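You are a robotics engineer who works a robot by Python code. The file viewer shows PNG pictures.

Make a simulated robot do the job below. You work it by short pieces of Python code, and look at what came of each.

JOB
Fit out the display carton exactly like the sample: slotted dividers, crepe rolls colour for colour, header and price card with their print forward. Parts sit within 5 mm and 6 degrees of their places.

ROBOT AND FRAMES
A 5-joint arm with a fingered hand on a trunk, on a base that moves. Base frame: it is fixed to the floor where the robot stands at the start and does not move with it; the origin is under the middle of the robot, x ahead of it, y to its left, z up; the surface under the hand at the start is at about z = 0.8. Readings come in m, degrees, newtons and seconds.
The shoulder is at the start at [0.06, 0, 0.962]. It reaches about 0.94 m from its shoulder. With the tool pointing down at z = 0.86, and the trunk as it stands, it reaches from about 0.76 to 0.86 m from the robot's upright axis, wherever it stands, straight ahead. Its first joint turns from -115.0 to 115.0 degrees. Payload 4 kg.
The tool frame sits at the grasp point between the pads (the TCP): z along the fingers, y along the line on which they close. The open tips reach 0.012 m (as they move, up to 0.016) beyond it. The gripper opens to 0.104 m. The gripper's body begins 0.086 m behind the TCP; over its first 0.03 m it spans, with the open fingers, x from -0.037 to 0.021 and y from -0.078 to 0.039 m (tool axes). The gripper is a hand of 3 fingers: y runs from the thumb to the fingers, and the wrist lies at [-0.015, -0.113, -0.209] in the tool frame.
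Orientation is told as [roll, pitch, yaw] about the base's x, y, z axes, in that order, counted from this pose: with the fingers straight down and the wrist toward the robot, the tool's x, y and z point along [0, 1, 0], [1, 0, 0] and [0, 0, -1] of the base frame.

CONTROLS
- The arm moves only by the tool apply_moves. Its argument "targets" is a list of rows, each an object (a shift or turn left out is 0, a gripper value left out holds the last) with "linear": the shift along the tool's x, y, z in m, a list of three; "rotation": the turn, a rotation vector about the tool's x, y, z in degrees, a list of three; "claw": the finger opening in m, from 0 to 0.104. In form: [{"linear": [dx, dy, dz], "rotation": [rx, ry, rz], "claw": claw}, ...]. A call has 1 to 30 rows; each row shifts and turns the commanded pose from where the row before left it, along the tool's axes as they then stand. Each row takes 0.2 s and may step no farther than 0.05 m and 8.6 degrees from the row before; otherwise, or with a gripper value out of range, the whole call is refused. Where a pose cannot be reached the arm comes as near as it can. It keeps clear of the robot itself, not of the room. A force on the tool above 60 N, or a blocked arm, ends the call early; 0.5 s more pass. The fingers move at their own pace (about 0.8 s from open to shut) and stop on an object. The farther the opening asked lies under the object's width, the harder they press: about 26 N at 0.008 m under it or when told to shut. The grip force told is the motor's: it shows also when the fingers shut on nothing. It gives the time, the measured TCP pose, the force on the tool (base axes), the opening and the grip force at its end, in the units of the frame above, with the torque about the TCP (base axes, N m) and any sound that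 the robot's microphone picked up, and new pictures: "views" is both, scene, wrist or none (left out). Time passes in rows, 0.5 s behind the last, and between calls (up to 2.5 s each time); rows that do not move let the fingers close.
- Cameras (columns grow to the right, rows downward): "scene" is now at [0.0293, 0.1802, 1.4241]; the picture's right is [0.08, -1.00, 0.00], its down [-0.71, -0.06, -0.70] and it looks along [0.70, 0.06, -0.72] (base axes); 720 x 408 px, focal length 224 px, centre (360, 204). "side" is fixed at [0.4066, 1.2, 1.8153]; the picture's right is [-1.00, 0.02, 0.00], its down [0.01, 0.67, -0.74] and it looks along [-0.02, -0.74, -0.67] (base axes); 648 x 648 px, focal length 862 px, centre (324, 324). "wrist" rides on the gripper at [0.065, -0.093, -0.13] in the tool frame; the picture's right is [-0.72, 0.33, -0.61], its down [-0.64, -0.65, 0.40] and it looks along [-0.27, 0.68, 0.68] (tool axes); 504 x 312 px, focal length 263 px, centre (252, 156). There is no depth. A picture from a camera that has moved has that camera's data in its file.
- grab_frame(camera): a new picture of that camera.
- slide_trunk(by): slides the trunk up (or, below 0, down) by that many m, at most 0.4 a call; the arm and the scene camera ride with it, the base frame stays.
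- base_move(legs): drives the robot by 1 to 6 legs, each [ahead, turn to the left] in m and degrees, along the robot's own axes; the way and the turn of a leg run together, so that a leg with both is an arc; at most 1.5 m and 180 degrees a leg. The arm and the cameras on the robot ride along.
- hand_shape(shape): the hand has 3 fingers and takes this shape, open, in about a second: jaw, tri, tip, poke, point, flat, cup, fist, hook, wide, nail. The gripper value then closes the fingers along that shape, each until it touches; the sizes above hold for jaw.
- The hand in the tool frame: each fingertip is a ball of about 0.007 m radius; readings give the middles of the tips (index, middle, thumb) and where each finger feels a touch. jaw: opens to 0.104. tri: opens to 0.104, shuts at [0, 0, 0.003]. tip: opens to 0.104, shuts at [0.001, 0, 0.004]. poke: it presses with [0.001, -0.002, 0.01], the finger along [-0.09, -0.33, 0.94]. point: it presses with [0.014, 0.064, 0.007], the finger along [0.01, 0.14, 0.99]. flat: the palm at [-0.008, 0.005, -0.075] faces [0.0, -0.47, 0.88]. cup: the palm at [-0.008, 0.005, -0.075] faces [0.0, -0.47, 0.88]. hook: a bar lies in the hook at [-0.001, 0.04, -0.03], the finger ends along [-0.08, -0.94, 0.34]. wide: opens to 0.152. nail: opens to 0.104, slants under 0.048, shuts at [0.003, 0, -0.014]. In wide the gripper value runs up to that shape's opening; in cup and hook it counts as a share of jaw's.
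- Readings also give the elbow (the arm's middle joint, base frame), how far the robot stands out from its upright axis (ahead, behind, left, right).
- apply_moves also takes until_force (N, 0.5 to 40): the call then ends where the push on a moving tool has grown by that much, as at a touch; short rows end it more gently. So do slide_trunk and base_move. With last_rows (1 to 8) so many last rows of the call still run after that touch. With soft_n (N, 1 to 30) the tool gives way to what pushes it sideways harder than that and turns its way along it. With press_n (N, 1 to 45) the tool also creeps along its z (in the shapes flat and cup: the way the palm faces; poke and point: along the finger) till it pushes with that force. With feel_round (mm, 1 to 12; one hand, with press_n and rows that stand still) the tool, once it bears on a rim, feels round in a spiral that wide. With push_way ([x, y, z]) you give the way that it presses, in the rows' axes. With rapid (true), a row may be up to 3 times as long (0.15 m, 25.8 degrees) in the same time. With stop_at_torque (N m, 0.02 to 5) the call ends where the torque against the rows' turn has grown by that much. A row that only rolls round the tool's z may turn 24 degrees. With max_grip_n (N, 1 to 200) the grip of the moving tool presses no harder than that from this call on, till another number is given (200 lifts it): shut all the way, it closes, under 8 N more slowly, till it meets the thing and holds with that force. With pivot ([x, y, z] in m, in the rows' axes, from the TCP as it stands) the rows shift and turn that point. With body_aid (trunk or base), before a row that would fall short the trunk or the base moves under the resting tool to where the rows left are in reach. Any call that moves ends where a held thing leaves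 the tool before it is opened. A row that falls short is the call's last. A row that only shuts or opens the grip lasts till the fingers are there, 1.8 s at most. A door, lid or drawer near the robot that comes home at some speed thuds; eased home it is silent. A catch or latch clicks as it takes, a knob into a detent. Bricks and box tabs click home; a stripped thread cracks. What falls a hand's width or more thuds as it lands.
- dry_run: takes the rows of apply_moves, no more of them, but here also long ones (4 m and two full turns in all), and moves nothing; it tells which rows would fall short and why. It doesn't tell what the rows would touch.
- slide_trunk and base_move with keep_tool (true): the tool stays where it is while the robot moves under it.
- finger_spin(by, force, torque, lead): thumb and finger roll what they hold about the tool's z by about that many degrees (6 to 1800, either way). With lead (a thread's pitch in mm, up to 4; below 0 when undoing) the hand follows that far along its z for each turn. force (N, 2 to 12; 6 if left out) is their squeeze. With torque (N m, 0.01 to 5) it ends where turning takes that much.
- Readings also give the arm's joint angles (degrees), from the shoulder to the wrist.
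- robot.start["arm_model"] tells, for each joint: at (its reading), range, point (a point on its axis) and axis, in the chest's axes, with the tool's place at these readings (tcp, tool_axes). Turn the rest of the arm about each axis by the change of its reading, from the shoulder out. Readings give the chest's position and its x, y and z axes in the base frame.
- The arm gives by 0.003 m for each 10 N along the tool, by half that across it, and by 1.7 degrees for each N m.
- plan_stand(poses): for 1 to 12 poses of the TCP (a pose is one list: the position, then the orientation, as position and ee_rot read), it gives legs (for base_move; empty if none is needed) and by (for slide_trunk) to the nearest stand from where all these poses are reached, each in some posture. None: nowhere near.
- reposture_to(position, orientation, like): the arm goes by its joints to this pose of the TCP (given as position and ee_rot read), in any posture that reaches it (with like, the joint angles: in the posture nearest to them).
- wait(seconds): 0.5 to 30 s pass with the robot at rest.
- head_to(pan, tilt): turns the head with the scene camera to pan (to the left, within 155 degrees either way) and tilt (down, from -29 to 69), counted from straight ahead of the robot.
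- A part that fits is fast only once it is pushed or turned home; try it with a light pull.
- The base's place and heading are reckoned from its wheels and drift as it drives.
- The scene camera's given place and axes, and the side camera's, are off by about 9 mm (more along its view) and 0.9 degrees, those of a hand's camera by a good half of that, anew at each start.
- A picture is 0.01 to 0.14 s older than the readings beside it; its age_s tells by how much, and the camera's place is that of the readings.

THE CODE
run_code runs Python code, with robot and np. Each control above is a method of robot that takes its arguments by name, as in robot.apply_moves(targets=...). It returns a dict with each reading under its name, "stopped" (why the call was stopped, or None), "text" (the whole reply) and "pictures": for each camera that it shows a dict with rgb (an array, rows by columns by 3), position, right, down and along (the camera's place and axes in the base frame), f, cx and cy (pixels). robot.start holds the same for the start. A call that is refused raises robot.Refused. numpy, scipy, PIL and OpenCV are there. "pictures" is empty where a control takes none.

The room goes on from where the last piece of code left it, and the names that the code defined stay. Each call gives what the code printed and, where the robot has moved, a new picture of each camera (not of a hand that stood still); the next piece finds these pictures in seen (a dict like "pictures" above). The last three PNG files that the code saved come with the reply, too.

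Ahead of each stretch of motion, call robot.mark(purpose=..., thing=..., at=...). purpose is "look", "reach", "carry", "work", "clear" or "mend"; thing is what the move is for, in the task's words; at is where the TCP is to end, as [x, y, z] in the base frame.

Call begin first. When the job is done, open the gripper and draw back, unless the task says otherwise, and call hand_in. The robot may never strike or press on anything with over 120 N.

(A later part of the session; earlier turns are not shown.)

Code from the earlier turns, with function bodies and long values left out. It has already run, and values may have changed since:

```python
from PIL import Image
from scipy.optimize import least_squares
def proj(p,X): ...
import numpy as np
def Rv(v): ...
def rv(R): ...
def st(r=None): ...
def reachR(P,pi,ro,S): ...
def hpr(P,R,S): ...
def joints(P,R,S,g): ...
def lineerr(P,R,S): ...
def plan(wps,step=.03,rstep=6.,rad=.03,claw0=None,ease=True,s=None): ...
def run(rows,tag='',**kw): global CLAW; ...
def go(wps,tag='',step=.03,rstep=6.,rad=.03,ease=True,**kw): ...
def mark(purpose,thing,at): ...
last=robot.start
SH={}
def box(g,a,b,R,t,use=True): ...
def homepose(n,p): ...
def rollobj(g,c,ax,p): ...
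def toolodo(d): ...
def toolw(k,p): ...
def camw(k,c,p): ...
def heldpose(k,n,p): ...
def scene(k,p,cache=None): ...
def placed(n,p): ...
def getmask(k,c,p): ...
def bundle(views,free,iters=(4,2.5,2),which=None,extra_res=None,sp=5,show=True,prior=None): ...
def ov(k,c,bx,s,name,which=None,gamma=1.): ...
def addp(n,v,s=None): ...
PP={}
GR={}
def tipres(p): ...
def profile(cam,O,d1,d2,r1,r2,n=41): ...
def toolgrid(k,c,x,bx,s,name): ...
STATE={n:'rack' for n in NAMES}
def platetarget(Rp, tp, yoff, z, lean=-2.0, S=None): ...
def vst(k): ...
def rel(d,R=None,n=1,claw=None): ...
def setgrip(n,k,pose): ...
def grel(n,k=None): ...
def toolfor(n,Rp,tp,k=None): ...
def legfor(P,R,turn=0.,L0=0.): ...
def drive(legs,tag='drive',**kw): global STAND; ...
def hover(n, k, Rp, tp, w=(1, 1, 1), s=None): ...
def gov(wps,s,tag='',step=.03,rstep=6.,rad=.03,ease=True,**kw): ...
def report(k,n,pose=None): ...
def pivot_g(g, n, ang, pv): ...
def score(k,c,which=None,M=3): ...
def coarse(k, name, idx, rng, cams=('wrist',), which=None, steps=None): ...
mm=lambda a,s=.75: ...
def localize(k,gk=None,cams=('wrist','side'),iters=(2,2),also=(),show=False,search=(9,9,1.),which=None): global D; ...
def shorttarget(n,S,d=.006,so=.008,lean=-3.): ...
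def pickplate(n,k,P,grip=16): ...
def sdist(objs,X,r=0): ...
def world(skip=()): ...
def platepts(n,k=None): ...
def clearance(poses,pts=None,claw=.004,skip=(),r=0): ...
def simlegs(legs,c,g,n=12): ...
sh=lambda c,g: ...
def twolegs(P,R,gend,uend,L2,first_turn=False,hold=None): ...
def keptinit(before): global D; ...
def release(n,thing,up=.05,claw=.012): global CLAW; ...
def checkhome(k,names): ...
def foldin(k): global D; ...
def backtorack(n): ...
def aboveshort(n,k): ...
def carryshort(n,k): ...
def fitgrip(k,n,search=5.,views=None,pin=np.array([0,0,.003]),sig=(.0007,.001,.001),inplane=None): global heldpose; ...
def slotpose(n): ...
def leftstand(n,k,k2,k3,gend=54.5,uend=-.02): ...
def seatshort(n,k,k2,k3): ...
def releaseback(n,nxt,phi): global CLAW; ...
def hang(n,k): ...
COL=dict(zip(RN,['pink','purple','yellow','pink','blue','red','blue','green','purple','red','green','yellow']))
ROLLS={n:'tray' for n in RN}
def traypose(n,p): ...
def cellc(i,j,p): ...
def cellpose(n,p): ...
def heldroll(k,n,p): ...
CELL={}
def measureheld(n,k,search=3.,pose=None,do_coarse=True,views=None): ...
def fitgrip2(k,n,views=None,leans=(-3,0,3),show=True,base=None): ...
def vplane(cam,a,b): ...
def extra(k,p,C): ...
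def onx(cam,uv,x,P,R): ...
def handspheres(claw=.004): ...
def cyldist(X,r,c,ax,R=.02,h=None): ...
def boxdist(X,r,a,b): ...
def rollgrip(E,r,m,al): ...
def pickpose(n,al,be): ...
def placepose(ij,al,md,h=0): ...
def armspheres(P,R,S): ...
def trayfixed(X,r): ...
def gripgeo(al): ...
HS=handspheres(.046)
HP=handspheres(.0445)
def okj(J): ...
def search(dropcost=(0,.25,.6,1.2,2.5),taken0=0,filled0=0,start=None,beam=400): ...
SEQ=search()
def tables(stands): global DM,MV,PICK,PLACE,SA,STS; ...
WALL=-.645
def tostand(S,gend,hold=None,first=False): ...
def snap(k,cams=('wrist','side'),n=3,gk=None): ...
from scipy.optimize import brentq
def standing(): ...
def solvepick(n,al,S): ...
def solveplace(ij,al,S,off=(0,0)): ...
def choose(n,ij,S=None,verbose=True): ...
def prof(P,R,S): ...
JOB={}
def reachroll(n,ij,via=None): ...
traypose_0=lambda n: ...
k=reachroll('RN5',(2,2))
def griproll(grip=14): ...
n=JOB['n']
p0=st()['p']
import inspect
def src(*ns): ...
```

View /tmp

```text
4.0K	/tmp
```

```python
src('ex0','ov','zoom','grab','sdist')
print(HP.shape,HS.shape, last['text'])
from PIL import Image
for c in ('side','wrist'):
    im=SH['48'][c]['rgb']; Image.fromarray(np.clip(im,0,255).astype(np.uint8)).resize((im.shape[1]*2,im.shape[0]*2),Image.LANCZOS).save('now_%s.png'%c)
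```

```text
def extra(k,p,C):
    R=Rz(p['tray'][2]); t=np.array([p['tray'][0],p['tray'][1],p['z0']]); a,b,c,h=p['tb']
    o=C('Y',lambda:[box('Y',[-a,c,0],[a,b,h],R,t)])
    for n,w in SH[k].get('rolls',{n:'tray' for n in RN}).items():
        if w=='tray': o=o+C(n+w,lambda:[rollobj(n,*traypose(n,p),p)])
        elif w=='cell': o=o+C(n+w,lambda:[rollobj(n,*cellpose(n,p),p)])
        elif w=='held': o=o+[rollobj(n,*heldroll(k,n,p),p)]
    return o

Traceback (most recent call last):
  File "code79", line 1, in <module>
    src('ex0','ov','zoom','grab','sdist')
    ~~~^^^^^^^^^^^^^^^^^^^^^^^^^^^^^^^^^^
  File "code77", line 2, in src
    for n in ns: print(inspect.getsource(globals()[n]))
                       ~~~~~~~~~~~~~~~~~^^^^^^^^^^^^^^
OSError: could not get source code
at 242 s; pictures: none, as the robot has not moved
```

```python
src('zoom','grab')
print(HP.shape,HS.shape, last['text'])
from PIL import Image
for c in ('side','wrist'):
    im=SH['48'][c]['rgb']; Image.fromarray(np.clip(im,0,255).astype(np.uint8)).resize((im.shape[1]*2,im.shape[0]*2),Image.LANCZOS).save('now_%s.png'%c)
```

```text
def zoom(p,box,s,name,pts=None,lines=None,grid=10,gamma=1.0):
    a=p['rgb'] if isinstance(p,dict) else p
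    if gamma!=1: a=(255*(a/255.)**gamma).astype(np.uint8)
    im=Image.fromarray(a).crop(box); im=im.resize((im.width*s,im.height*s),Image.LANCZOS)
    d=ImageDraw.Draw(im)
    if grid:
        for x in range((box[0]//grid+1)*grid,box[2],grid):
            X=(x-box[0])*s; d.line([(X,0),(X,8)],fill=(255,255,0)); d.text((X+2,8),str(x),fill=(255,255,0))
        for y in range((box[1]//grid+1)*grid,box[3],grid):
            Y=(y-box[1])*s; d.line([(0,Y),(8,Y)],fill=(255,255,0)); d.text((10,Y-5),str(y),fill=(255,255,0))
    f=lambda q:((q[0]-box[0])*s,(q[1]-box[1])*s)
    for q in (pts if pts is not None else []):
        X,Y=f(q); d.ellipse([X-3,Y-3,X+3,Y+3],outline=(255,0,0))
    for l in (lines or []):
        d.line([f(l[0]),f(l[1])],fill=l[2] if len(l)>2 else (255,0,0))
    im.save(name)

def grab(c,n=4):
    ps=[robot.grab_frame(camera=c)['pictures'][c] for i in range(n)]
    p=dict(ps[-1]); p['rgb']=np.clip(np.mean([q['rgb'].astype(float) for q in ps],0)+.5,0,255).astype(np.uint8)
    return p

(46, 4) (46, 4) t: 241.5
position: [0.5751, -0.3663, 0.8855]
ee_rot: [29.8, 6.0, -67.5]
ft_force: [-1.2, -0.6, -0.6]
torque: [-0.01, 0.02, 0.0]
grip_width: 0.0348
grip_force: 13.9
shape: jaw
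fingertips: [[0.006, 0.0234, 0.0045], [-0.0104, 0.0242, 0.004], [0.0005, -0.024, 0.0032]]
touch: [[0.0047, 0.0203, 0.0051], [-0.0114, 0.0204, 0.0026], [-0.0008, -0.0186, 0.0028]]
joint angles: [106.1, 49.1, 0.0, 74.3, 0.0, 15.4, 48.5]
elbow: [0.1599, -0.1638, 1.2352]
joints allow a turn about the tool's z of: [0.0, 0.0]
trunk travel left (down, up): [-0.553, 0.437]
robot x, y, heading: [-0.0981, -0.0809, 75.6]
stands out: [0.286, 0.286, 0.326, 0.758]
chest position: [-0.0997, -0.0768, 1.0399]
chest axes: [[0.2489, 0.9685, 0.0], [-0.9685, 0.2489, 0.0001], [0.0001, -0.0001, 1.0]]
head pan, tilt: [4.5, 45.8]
at 242 s; pictures: now_side.png, now_wrist.png
```

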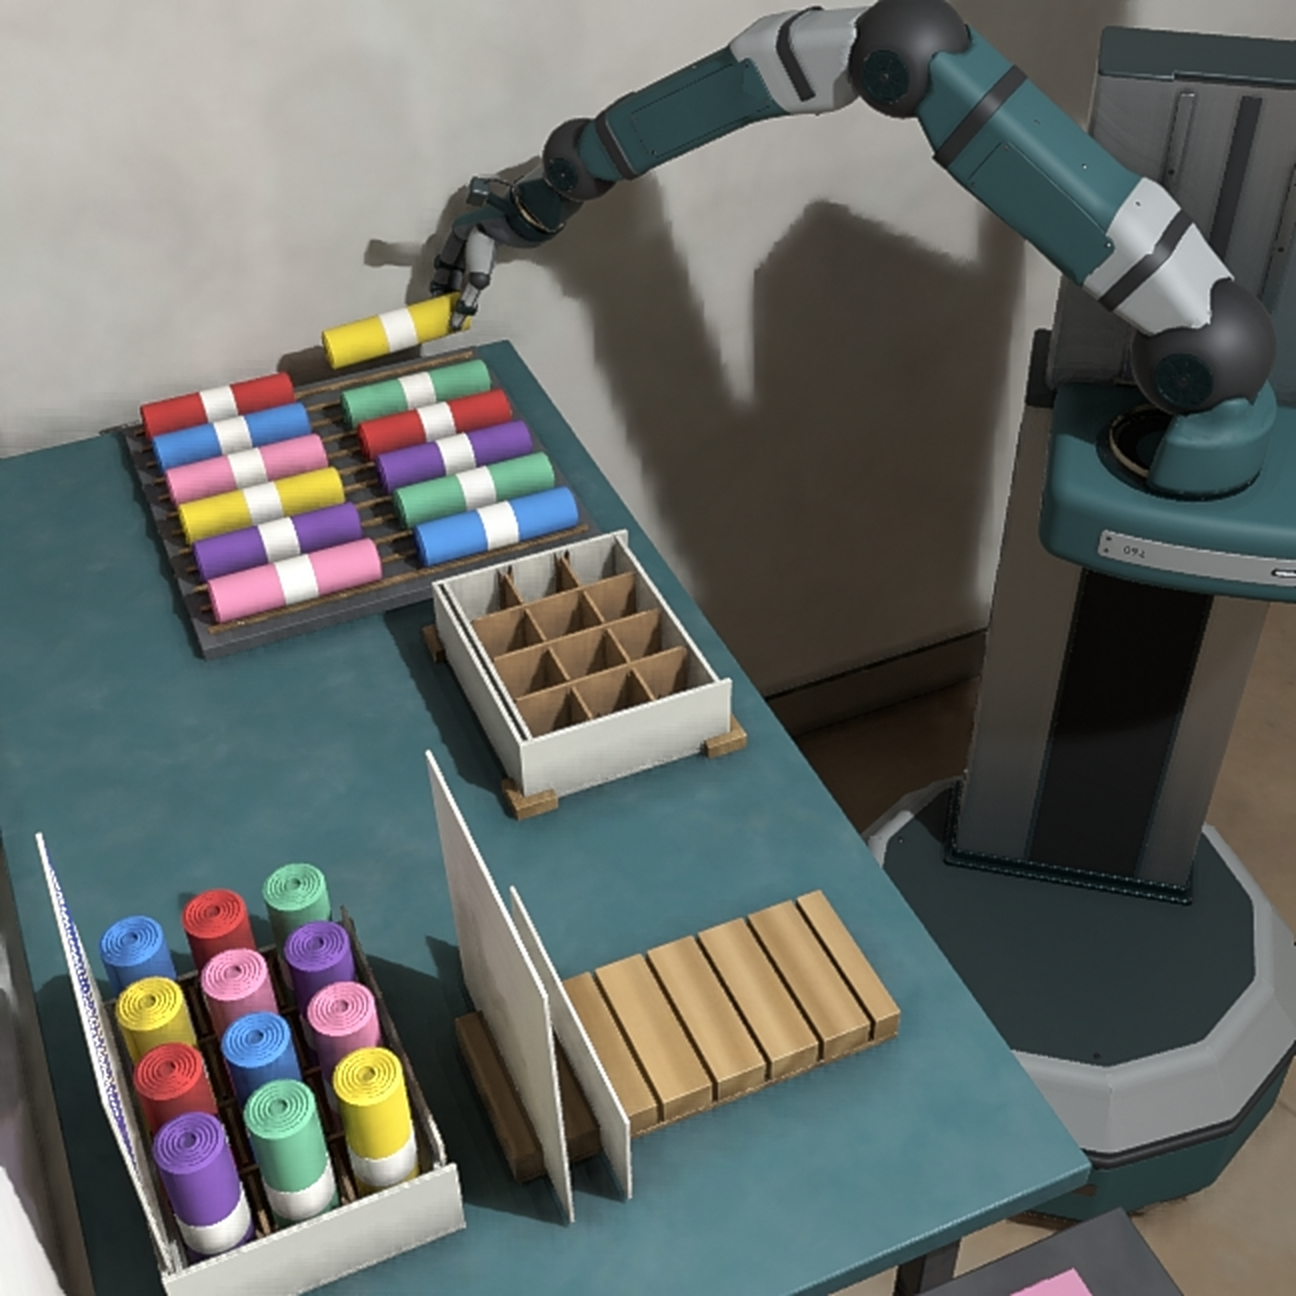

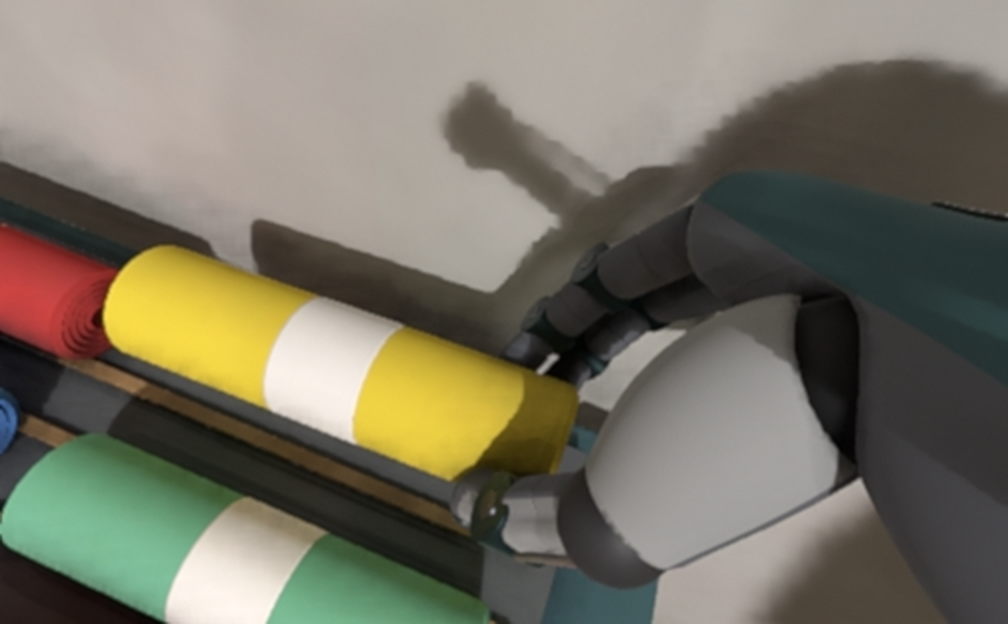

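```python
def rollpts(n,g=None):
    c,ax,Rb=GR[n]; g=PP['g'+n] if g is None else g; c=c+Rb@g[:3]; B=Rb@Rv([0,g[3],g[4]])
    a=np.arange(12)*np.pi/6
    return np.vstack([c+B[:,0]*t+np.outer(np.cos(a),B[:,1])*.02+np.outer(np.sin(a),B[:,2])*.02 for t in np.linspace(-1,1,8)*PP['hr']/2]+[c+B[:,0]*PP['hr']/2])
def densify(poses,P0,R0,m=3):
    out=[]
    for P,R in poses:
        w=rv(R0.T@R)
        out+=[(P0+(P-P0)*f,R0@Rv(w*f)) for f in np.arange(1,m+1)/m]; P0,R0=P,R
    return out
def plancarry(hov=.078,s=None,off=(0,0,0),verbose=True):
    n=JOB['n']; b=JOB['b']; s=s or st(); P0=s['p']; _,p0,r0=hpr(P0,s['R'],s['S']); P1=b['P']+[0,0,hov]+off; p1,r1=prof(b['P'],b['R'],s['S'])
    pts=np.vstack([rollpts(n),rollpts(n,np.zeros(5))]); W=world(); hs=handspheres(.035); best=None
    for zc in (.012,.03,.05,.07,.09,.105,.12,.14):
        for f1,z1 in ((.3,.75),(.2,.8),(.1,.9),(0,.9)):
            zt=P1[2]+zc; A=P0+(P1-P0)*f1; A[2]=P0[2]+(zt-P0[2])*z1; B=P0+(P1-P0)*.72; B[2]=zt+.005; Cc=np.r_[P1[:2],zt]
            L=lambda f:[p0+(p1-p0)*f,r0+(r1-r0)*f]
            rows=plan([[*A,*L(.27)],[*B,*L(.85)],[*Cc,*L(1)],[*P1,*L(1)]],step=.04,rstep=7.,rad=[.15,.12,.03],s=s)
            ps=densify(plan.poses,P0,s['R'],2)
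            dr=np.array([sdist(W,P+pts@R.T,0)[0] for P,R in ps]); dh=np.array([sdist(W,P+hs[:,:3]@R.T,hs[:,3])[0] for P,R in ps])
            far=np.array([np.linalg.norm((P-P1)[:2])>.004 and np.linalg.norm(P-P0)>.03 for P,R in ps])
            m=min(dr[far].min(),dh[far].min())
            if not plan.bad and (best is None or m>best[0]): best=(m,zc,f1,rows,dr.min(),dh.min(),plan.poses,plan.J)
            if m>.014 and not plan.bad: break
        if best and best[0]>.014: break
    if verbose: print('carry rows',len(best[3]),'zc',best[1],'f1',best[2],'clear far %.1f all: roll %.1f hand %.1f'%(best[0]*1e3,best[4]*1e3,best[5]*1e3),'J',best[7].min(0).round(1),best[7].max(0).round(1))
    plancarry.poses=best[6]; return best[3],best[0],P1
rows,m,P1=plancarry()
for P,R in plancarry.poses: print(P.round(3),np.round(hpr(P,R,st()['S']),0),(R@GR['RN5'][1]).round(2))
```

```text
Traceback (most recent call last):
  File "code36", line 22, in world
    SH['_']=dict(state={n:w for n,w in STATE.items() if w!='held' and n not in skip},rolls=dict(globals().get('ROLLS',{}))); o=scene('_',PP); del SH['_']
                                                                                                                               ~~~~~^^^^^^^^
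  File "code63", line 6, in extra
    o=ex0(k,p,C)
  File "code54", line 22, in extra
    elif w=='held': o=o+[rollobj(n,*heldroll(k,n,p),p)]
                                    ~~~~~~~~^^^^^^^
  File "code54", line 15, in heldroll
    P,R=toolw(k,p); c,ax,Rb=GR[n]; g=p['g'+n]; return P+R@(c+Rb@g[:3]),R@Rb@Rv([0,g[3],g[4]])@[1,0,0]
        ~~~~~^^^^^
KeyError: 'r'
at 242 s; pictures: none, as the robot has not moved
```

```python
def world(skip=()):
    SH['_']=dict(state={n:w for n,w in STATE.items() if w!='held' and n not in skip},rolls={n:w for n,w in ROLLS.items() if w!='held'}); o=scene('_',PP); del SH['_']
    I=np.eye(3); return [x for x in o if x['g'] not in skip]+[box('sample',[.72,.155,.8],[.91,.385,.96],I,0),box('sampleH',[.885,.16,.8],[.91,.38,1.05],I,0),box('wall',[-1,-.7,0],[1,WALL,2],I,0),box('back',[.92,-1,0],[1,1,2],I,0)]
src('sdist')
import time; t0=time.time()
rows,m,P1=plancarry(); print(time.time()-t0)
for P,R in plancarry.poses: print(P.round(3),np.round(hpr(P,R,st()['S']),0),(R@GR['RN5'][1]).round(2))
```

```text
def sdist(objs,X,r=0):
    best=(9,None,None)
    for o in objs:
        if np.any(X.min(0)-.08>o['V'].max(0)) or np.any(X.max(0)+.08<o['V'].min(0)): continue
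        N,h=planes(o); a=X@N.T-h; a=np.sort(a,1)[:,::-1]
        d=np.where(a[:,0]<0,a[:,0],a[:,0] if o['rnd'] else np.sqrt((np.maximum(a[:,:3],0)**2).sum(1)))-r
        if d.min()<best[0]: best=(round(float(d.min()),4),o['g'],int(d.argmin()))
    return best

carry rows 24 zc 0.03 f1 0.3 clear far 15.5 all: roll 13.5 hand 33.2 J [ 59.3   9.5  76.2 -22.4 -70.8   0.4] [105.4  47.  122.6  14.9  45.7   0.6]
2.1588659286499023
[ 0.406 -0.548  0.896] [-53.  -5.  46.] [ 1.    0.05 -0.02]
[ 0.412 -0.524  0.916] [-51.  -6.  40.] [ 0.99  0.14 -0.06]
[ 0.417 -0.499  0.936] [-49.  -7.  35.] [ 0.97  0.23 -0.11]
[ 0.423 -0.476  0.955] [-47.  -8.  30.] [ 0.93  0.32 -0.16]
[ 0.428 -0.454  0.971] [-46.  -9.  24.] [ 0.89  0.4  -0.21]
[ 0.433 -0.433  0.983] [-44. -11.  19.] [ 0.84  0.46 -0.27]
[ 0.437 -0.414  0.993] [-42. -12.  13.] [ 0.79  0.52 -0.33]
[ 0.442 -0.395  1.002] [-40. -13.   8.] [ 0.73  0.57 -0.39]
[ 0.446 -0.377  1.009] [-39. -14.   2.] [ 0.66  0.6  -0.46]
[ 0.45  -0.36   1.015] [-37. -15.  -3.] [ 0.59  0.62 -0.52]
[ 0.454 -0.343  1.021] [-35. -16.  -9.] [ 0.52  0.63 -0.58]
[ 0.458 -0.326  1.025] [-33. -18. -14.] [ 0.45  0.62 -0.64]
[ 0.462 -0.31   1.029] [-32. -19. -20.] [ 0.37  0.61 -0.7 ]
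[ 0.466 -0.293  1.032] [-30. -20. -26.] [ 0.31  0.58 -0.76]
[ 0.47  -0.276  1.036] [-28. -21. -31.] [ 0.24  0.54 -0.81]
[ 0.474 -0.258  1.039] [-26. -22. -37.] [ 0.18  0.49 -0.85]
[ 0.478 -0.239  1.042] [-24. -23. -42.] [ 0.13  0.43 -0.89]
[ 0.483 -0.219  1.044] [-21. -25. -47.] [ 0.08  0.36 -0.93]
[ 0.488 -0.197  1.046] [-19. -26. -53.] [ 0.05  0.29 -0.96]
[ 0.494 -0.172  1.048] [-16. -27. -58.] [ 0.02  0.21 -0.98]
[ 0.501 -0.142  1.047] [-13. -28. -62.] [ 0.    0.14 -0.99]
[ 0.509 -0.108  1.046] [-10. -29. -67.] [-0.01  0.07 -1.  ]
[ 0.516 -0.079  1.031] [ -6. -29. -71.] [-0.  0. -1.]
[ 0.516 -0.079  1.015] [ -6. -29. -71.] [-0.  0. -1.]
at 242 s; pictures: none, as the robot has not moved
```

```python
n=JOB['n']; mark('carry',COL[n]+' crepe roll',JOB['b']['P'])
run(rows,'hover '+n); print(last['fingertips'],[l for l in last['text'].split('\n') if l.startswith('touch')])
k='b'+n; snap(k)
for c in ('side','wrist'):
    im=SH[k][c]['rgb']; Image.fromarray(im).resize((im.shape[1]*2,im.shape[0]*2),Image.LANCZOS).save('now_%s.png'%c)
```

```text
hover RN5 t 246.8 p [ 0.5167 -0.0778  1.0132] hpr [ -6.3 -29.7 -70.8] F [-0.4 -0.3 -0.3] T [-0.01 -0.02  0.04] w 0.0348 gf 14.2 | stop: None
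    ['touch: [[0.0053, 0.0202, 0.0048], [-0.011, 0.0195, 0.0031], [-0.0013, -0.0193, 0.0035]]', "joints allow a turn about the tool's z of: [0.0, 0.0]"]
[[0.006, 0.0234, 0.0045], [-0.0108, 0.0246, 0.0044], [0.0005, -0.024, 0.0032]] ['touch: [[0.0053, 0.0202, 0.0048], [-0.011, 0.0195, 0.0031], [-0.0013, -0.0193, 0.0035]]']
at 247 s; pictures: scene, wrist, side, now_side.png, now_wrist.png
```

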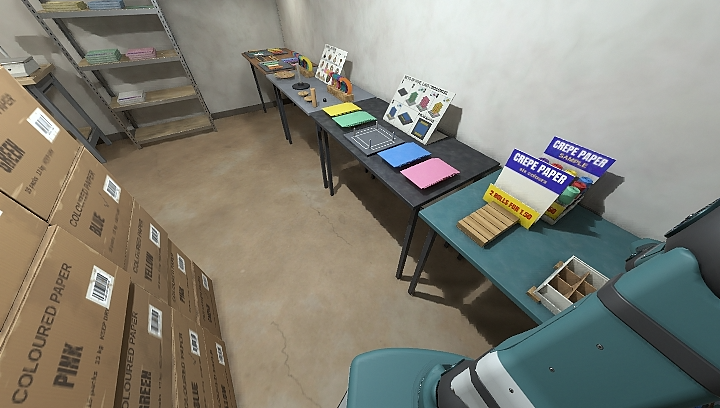

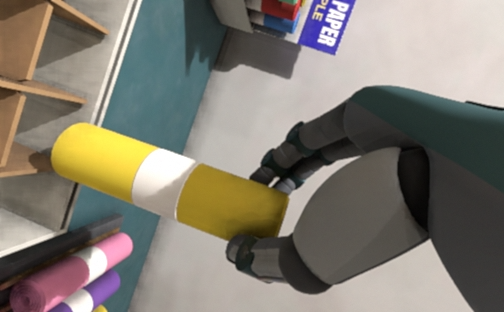

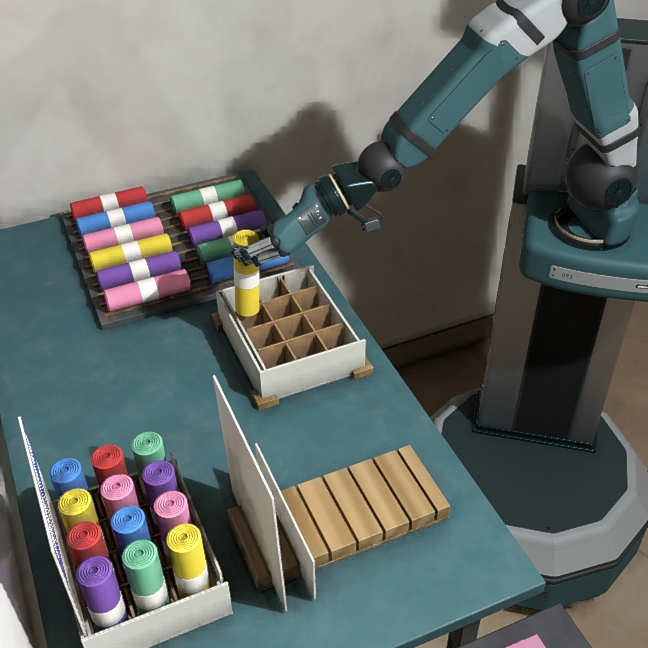

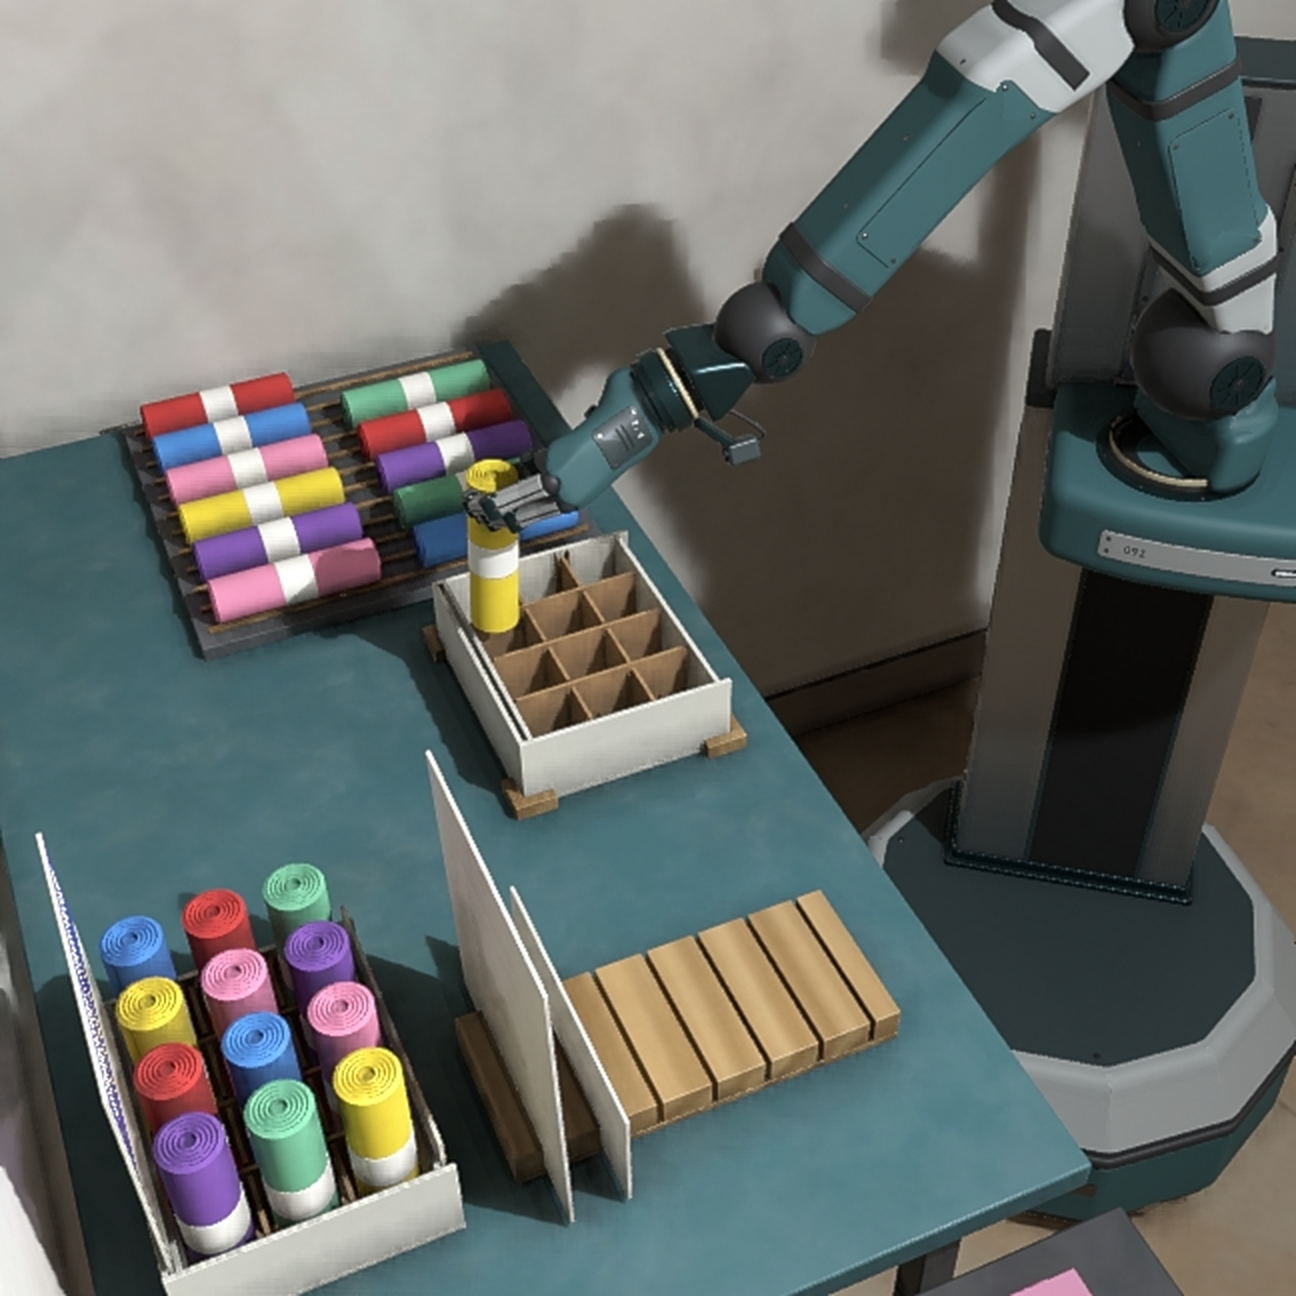

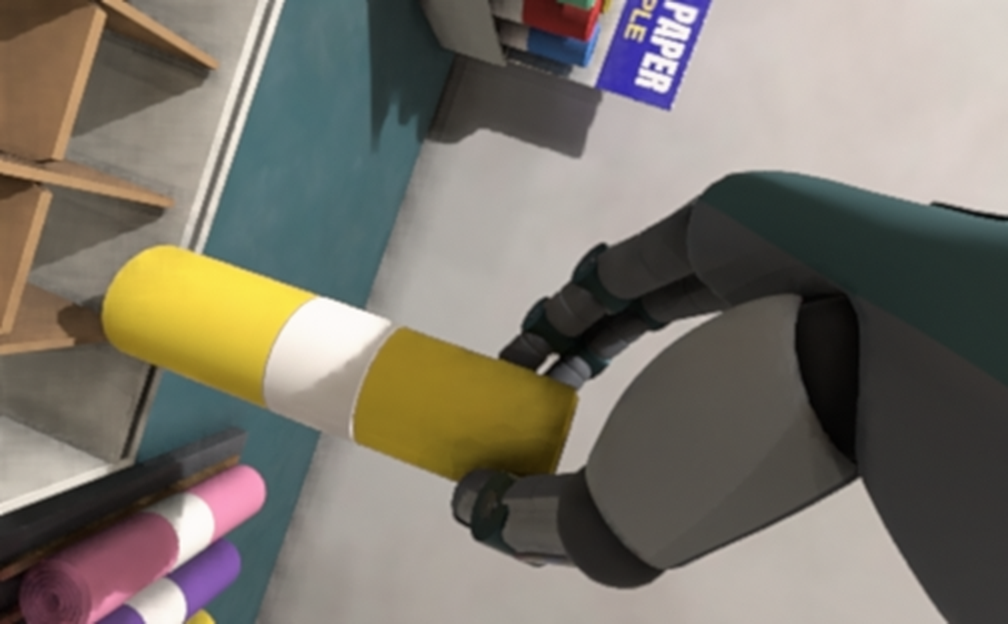

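```python
FIX=('C','S','L')
def measroll(k,n,views=None,draw=True):
    coarse(k,'e'+k,(0,1,2),(mm(4.5),mm(4.5),mm(1.5)),which=FIX+tuple(m for m,w in ROLLS.items() if w!='held'))
    g=PP['g'+n].copy(); res=[]
    coarse(k,'g'+n,(3,4),(np.arange(-4,4.1,.5),np.arange(-3,3.1,.5)),cams=('wrist','side'),which=(n,))
    cs=['c'+m for m,w in ROLLS.items() if w=='cell']
    bundle([(k,'wrist'),(k,'side')],['e'+k,'g'+n]+cs,iters=(2.5,2,1.5),which=FIX+('R',),sp=3,show=False,prior={'e'+k:(np.zeros(6),np.array([.003,.003,.001,.15,.15,.25])),'g'+n:(np.zeros(5),np.array([.002,.002,.003,4,3]))})
    c,ax=heldroll(k,n,PP); cc=cellc(*CELL[n],PP); bot=c+ax*PP['hr']/2; top=c-ax*PP['hr']/2
    print('e',(PP['e'+k][:3]*1e3).round(1),PP['e'+k][3:].round(2),'g',(PP['g'+n][:3]*1e3).round(1),PP['g'+n][3:].round(2))
    print('bottom off mm',((bot-cc)*1e3).round(1),'top off',((top-cc)*1e3).round(1)[:2],'tilt %.1f'%np.degrees(np.arccos(-ax[2])))
    if draw:
        ov(k,'wrist',(0,0,330,312),4,'ow.png',which=FIX+('R',)); x,y=proj(camw(k,'side',PP),c).astype(int); ov(k,'side',(x-70,y-70,x+110,y+120),6,'os.png',which=FIX+('R',))
measroll(k,n)
```

```text
coarse ebRN5 [ 0.0015 -0.0023  0.    ] best 2915 next 2691 median 2076
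coarse gRN5 [ 0.5 -0.5] best 916 next 842 median 717
[('bRN5', 'wrist', 540, 0.15), ('bRN5', 'side', 1026, 0.16)]
e [ 1.2 -2.1 -0.1] [ 0.   -0.05  0.12] g [-1.8  1.4  2.9] [-3.29  0.14]
bottom off mm [ 6.9 -4.8 77.8] top off [1.2 0.7] tilt 3.0
at 247 s; pictures: ow.png, os.png
```

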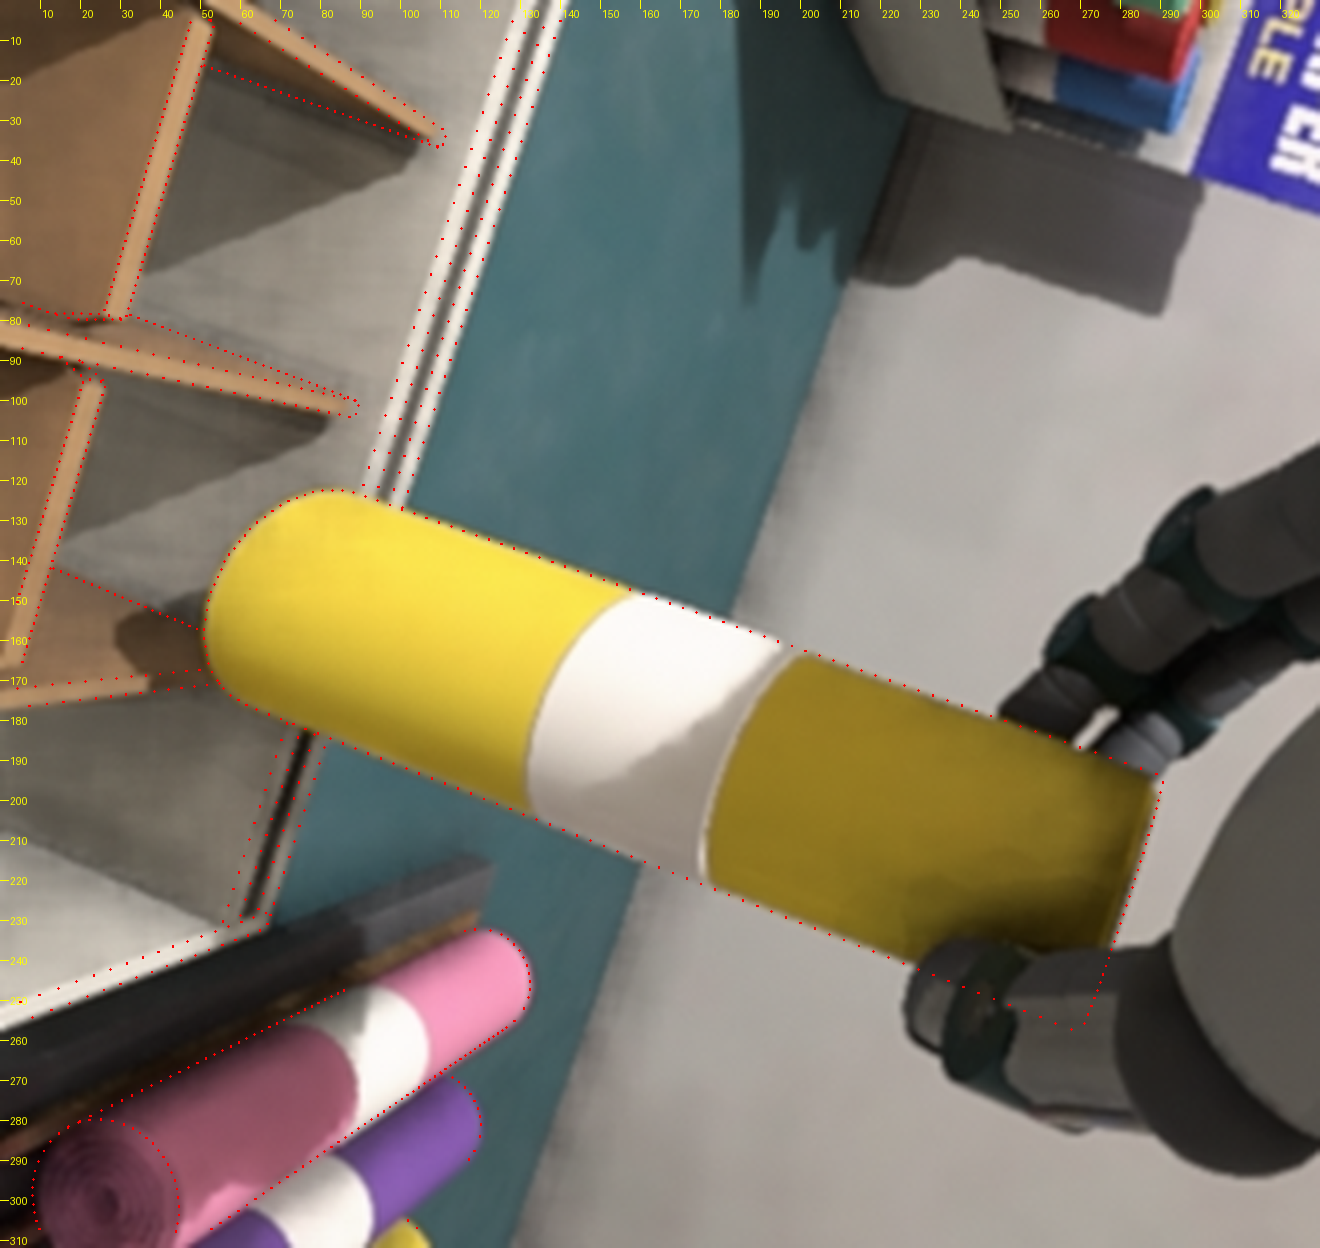

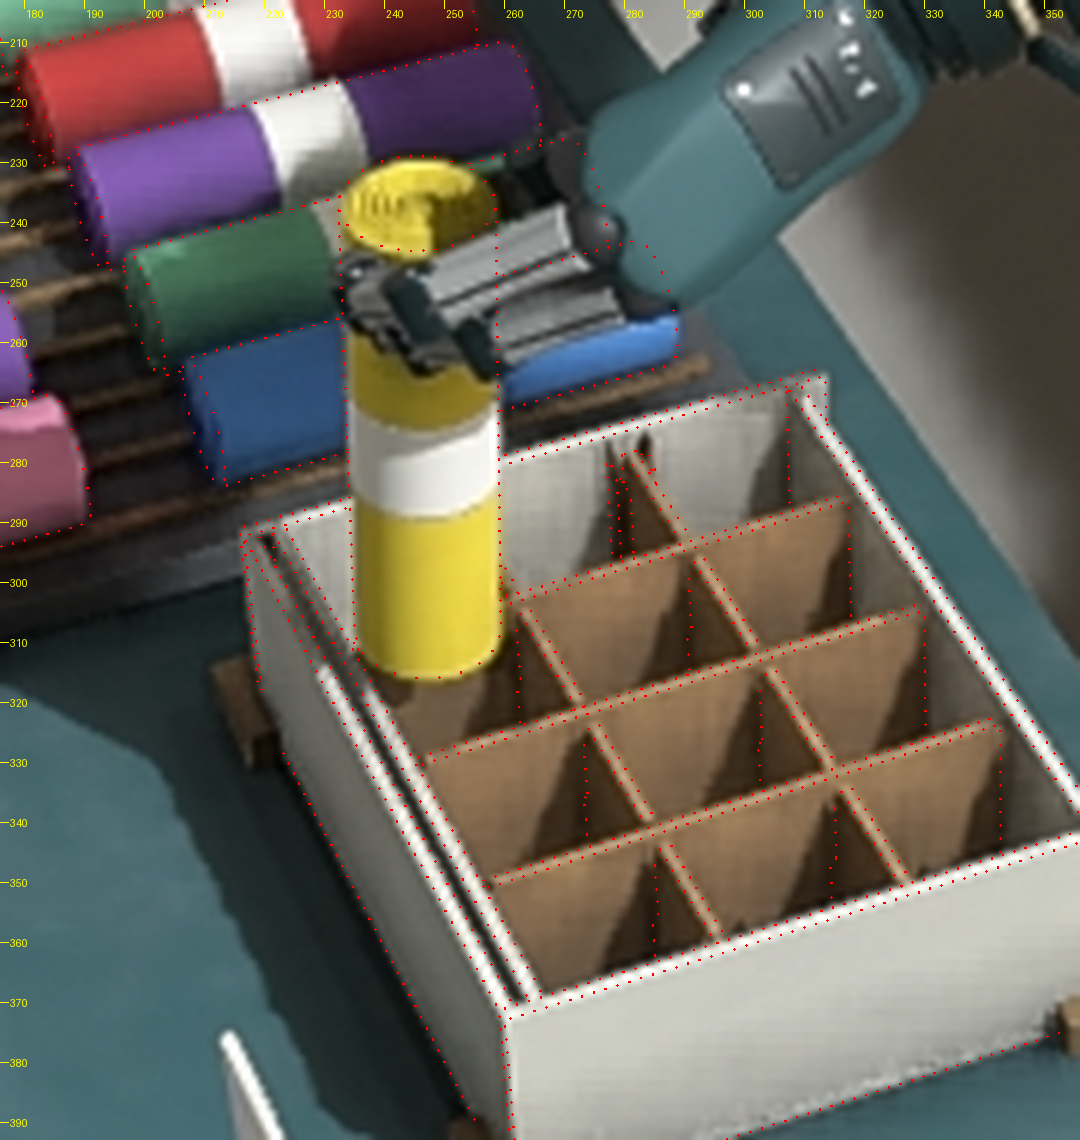

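```python
def rollin(n,g=None):
    c,ax,Rb=GR[n]; g=PP['g'+n] if g is None else g; a=Rb@Rv([0,g[3],g[4]])@[1,0,0]; return c+Rb@g[:3]+a*PP['hr']/2,a
BIAS={}
def rolltarget(n,S,g=None,lean=(0,0)):
    bt,at=rollin(n,g); T=cellc(*CELL[n],PP)+np.r_[BIAS.get(CELL[n],(0,0)),0]; b=JOB['b']
    f=lambda x:np.r_[x[:3]+reachR(x[:3],x[3],x[4],S)@bt-T,((reachR(x[:3],x[3],x[4],S)@at)[:2]+np.radians(lean))*.1]
    x=least_squares(f,np.r_[b['P'],prof(b['P'],b['R'],S)],x_scale=[.01,.01,.01,3,3]).x
    return x[:3],reachR(x[:3],x[3],x[4],S),list(x[3:])
def seatroll(k,h=0.):
    n=JOB['n']; s=vst(k); P,R,pr=rolltarget(n,s['S']); z=s['p'][2]-P[2]
    rows=plan([[*(P+[0,0,z-.004]),*pr],[*(P+[0,0,max(h,.012)+.003]),*pr]],step=.012,rstep=2.5,rad=.003,s=s); assert not plan.bad
    W=world(); pts=rollpts(n); hs=handspheres(.035)
    print('rows',len(rows),'roll clear',[sdist(W,P_+pts@R_.T)[0] for P_,R_ in plan.poses],'hand',min(sdist(W,P_+hs[:,:3]@R_.T,hs[:,3])[0] for P_,R_ in plan.poses))
    JOB.update(P=P,R=R,pr=pr,e=s['p']-st()['p'])
    return rows
rows=seatroll(k)
R=JOB['R']
run(rows+rel([0,0,-.019],R,5),'seat',until_force=3)
print('left to floor mm',(st()['p']+JOB['e']-JOB['P'])*1e3)
```

```text
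rows 7 roll clear [0.0104, 0.0059, 0.0045, 0.0044, 0.0042, 0.0041, 0.0041] hand 0.0669
seat t 251.0 p [ 0.5153 -0.0787  0.9381] hpr [ -6.5 -27.2 -69. ] F [-1.1 -0.2  0.6] T [ 0.02 -0.03  0.  ] w 0.0338 gf 14.2 | stop: stopped in row 12: the force on the tool changed by as much as was asked; the commanded pose now lies on the row's line, as far along as the tool got
    ['touch: [[0.0047, 0.0188, 0.0058], [-0.0107, 0.0189, 0.0032], [-0.0018, -0.0188, 0.0029]]', "joints allow a turn about the tool's z of: [0.0, 0.0]", "stopped in row 12: the force on the tool changed by as much as was asked; the commanded pose now lies on the row's line, as far along as the tool got"]
left to floor mm [ 0.3437 -0.8754  2.2449]
at 251 s; pictures: scene, wrist, side
```

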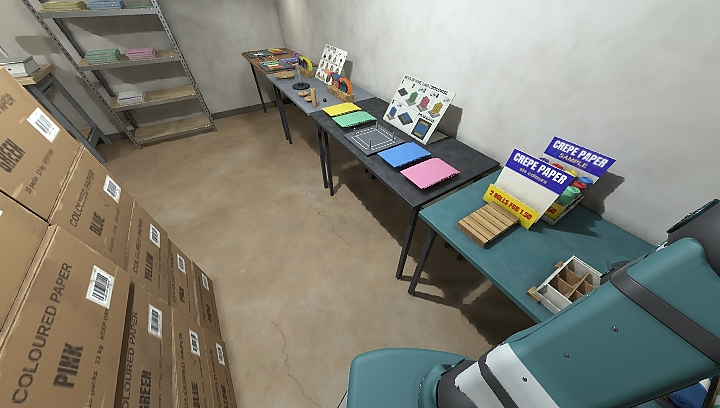

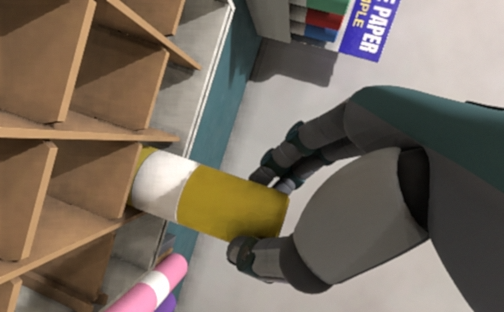

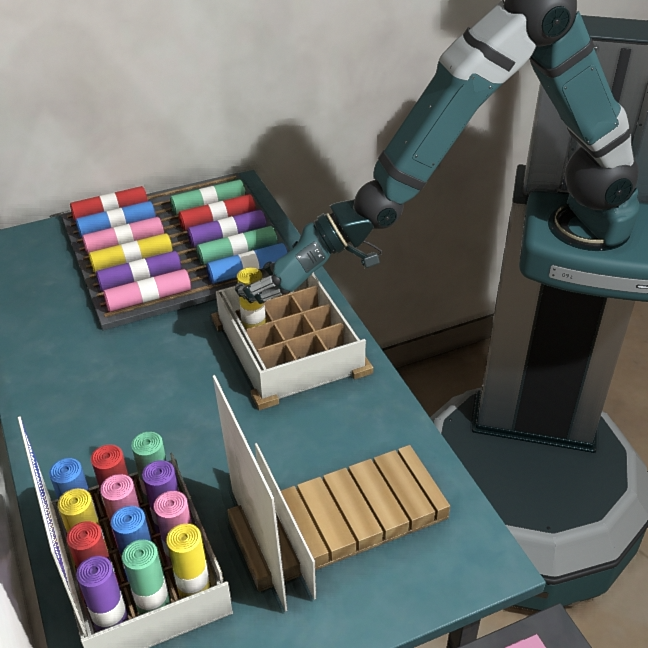

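```python
k='s'+n; snap(k); measroll(k,n,draw=False)
```

```text
coarse esRN5 [ 0.     -0.0008  0.0008] best 4772 next 4358 median 3316
coarse gRN5 [1.5 0. ] best 397 next 388 median 352
[('sRN5', 'wrist', 733, 0.28), ('sRN5', 'side', 959, 0.17)]
e [ 0.1 -1.   0.7] [ 0.13 -0.41  0.13] g [-2.   0.3  3. ] [-2.95 -0.87]
bottom off mm [-1.6 -1.6  2.5] top off [-0.1 -0.2] tilt 0.8
at 251 s; pictures: none, as the robot has not moved
```

```python
DROOP=3.2
def choose(n,ij,S=None,verbose=True):
    S=st()['S'] if S is None else S; best=[]
    for al in np.arange(24,62.1,1):
        a=solvepick(n,al,S)
        if a is None: continue
        b=solveplace(ij,al+DROOP,S,BIAS.get(ij,(0,0))); m=min(a['fix']+.0005,a['mt'],a['mc']-.008,.003)
        best.append((m*1e3-b['h']*120-(0 if b['ok'] else 10)-abs(al-42)*.005,a,b))
    sc,a,b=max(best,key=lambda t:t[0])
    if verbose: print(n,ij,'al %.0f be %.1f margins mm: tray %.1f rolls %.1f carton rolls %.1f | md %.0f drop %.0f mm ok %s'%(a['al'],a['be'],a['fix']*1e3,a['mt']*1e3,a['mc']*1e3,b['md'],b['h']*1e3,b['ok']))
    return a,b
def letgo(claw=.0445,up=.04):
    n=JOB['n']; s=st(); mark('clear',COL[n]+' crepe roll',s['p']+[0,0,up])
    run([dict(claw=claw)]+rel([0,0,up*.2],s['R'],1)+rel([0,0,up*.8],s['R'],2),'let go')
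    ROLLS[n]='cell'; addp('c'+n,np.zeros(5),[.003,.003,1.,1.,.0005])
print(SEQ)
letgo()
k='r'+n; snap(k)
def checkcells(k,names=None,draw=True):
    names=names or [m for m,w in ROLLS.items() if w=='cell']
    for m in names[-1:] if False else [JOB['n']]: coarse(k,'c'+m,(0,1),(mm(5),mm(5)),cams=('wrist','side'),which=(m,))
    bundle([(k,'wrist'),(k,'side')],['e'+k]+['c'+m for m in names],iters=(2.5,2,1.5),which=FIX+('R',),sp=3,show=False,prior={'e'+k:(np.zeros(6),np.array([.003,.003,.001,.15,.15,.25]))})
    for m in names: print(m,CELL[m],'off mm',(PP['c'+m][[0,1,4]]*1e3).round(1),'tilt',PP['c'+m][2:4].round(1))
    if draw: ov(k,'side',(200,190,380,400),5,'os.png',which=FIX+('R',))
checkcells(k)
```

```text
[('RN5', 'yellow', np.float64(32.5), np.float64(3.5), [-0.07, 0.01], (2, 2), -48.0, 0, [-0.07, 0.01]), ('RF5', 'red', np.float64(47.5), np.float64(5.5), [-0.07, 0.01], (1, 3), -60.0, 0, [-0.07, 0.01]), ('RN4', 'green', np.float64(37.5), np.float64(2.5), [-0.07, 0.01], (0, 3), -56.0, 0, [-0.07, 0.01]), ('RN3', 'red', np.float64(42.5), np.float64(2.5), [-0.07, 0.01], (2, 1), -46.0, 0, [-0.07, 0.01]), ('RN2', 'purple', np.float64(47.5), np.float64(5.5), [-0.07, 0.01], (2, 0), -44.0, 0, [-0.07, 0.01]), ('RF4', 'blue', np.float64(40.0), np.float64(6.5), [-0.03, 0.09], (1, 1), -54.0, 0, [-0.03, 0.09]), ('RN1', 'green', np.float64(42.5), np.float64(2.5), [-0.03, 0.09], (1, 0), -50.0, 0, [-0.03, 0.09]), ('RF3', 'pink', np.float64(47.5), np.float64(5.5), [-0.03, 0.09], (1, 2), -64.0, 0.015, [-0.03, 0.09]), ('RN0', 'blue', np.float64(47.5), np.float64(5.5), [-0.03, 0.09], (2, 3), -68.0, 0.02, [-0.03, 0.09]), ('RF2', 'yellow', np.float64(45.0), np.float64(2.5), [-0.03, 0.21], (0, 0), -66.0, 0.015, [-0.03, 0.21]), ('RF1', 'purple', np.float64(47.5), np.float64(5.5), [-0.03, 0.21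], (0, 2), -78.0, 0.015, [-0.03, 0.21]), ('RF0', 'pink', np.float64(35.0), np.float64(9.5), [0.03, 0.29], (0, 1), -76.0, 0.015, [0.01, 0.27])]
let go t 252.9 p [ 0.5153 -0.0779  0.9771] hpr [ -6.5 -27.2 -68.9] F [ 0.9 -0.8 -0.5] T [ 0.   -0.02 -0.04] w 0.0439 gf 0.0 | stop: None
    ["joints allow a turn about the tool's z of: [0.0, 0.0]"]
coarse cRN5 [ 0.0003 -0.0013] best 445 next 401 median 270
[('rRN5', 'wrist', 553, 0.16), ('rRN5', 'side', 1011, 0.17)]
RN5 (2, 2) off mm [0.1 1.  0.9] tilt [-0.5 -1. ]
at 253 s; pictures: scene, wrist, side, os.png
```

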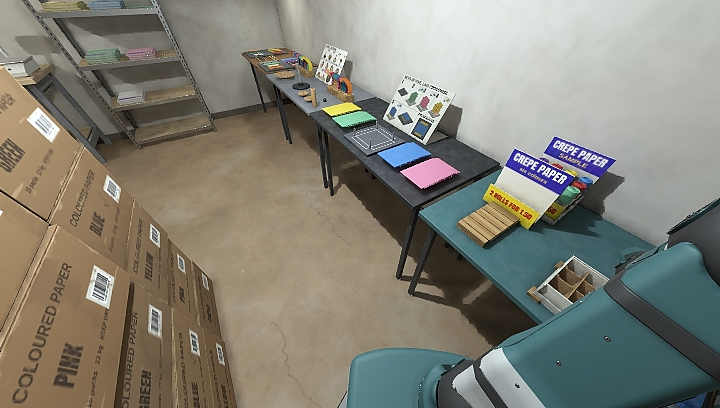

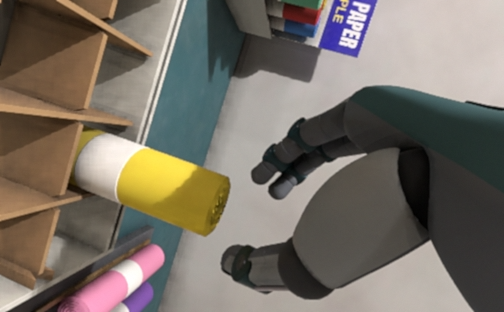

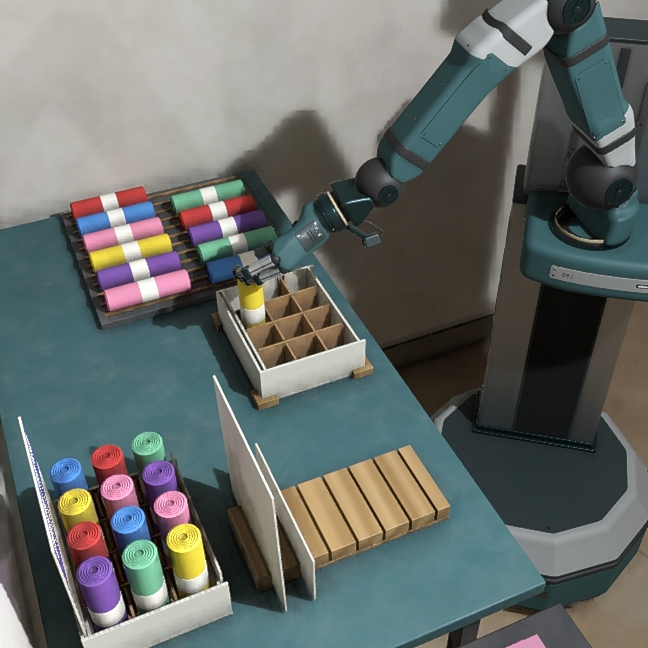

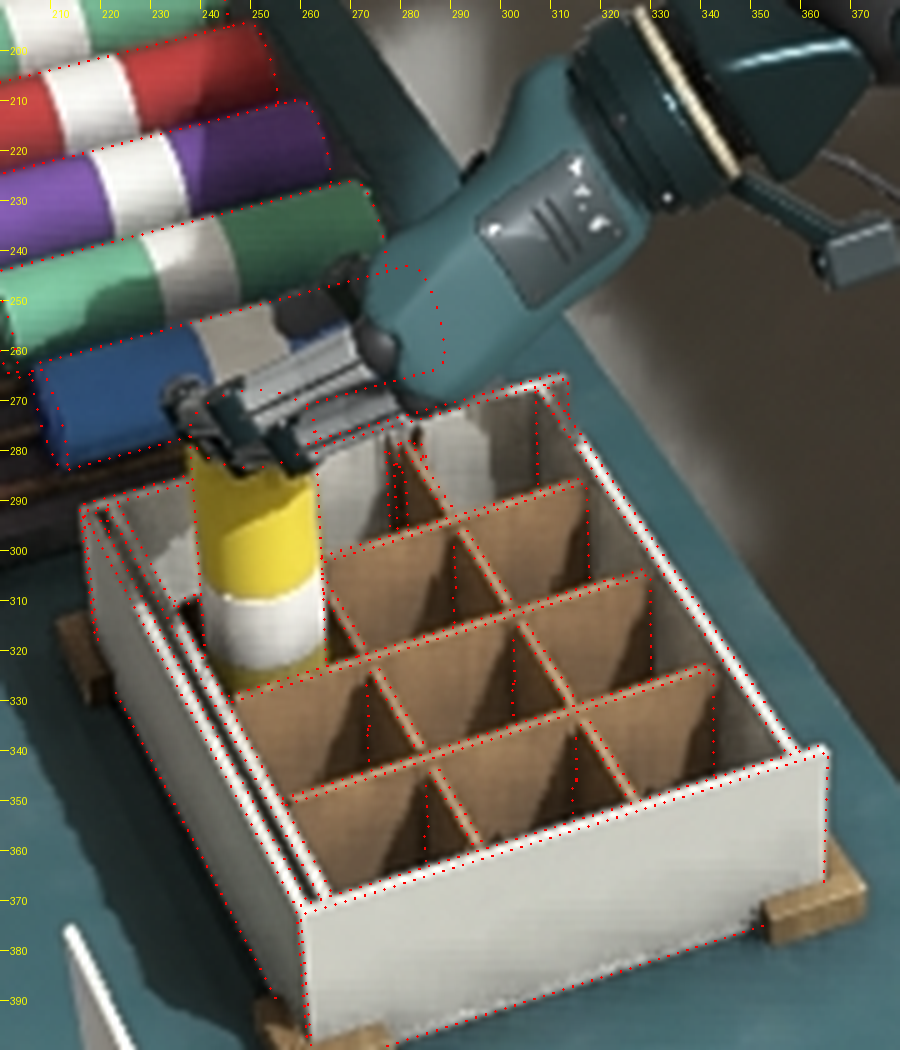

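```python
k=reachroll('RF5',(1,3))
ov(k,'wrist',(0,0,504,312),3,'ow.png',which=('R','Y'))
```

```text
RF5 (1, 3) al 48 be 4.4 margins mm: tray 4.9 rolls 2.9 carton rolls 50.0 | md -64 drop 0 mm ok True
rows 23 zt 0 clearance 0.011 0.0122
above RF5 t 258.0 p [ 0.5879 -0.5608  0.8772] hpr [-43.7 -17.6  65.4] F [ 0.2 -0.5 -0.4] T [-0.   -0.03  0.01] w 0.0452 gf 0.0 | stop: None
    ["joints allow a turn about the tool's z of: [0.0, 0.0]"]
coarse eaRF5 [0.     0.0023] best 946 next 867 median 509
[('aRF5', 'wrist', 175, 0.3), ('aRF5', 'side', 810, 0.23)]
e [-0.1  1.9  0.4] [-0.01 -0.    0.03] roll off [ 0.0003 -0.0002 -0.1377] to go mm [  3.3  -1.9 -38.9] turn left [-0.34 -0.02 -0.02]
at 258 s; pictures: scene, wrist, side, ow.png
```

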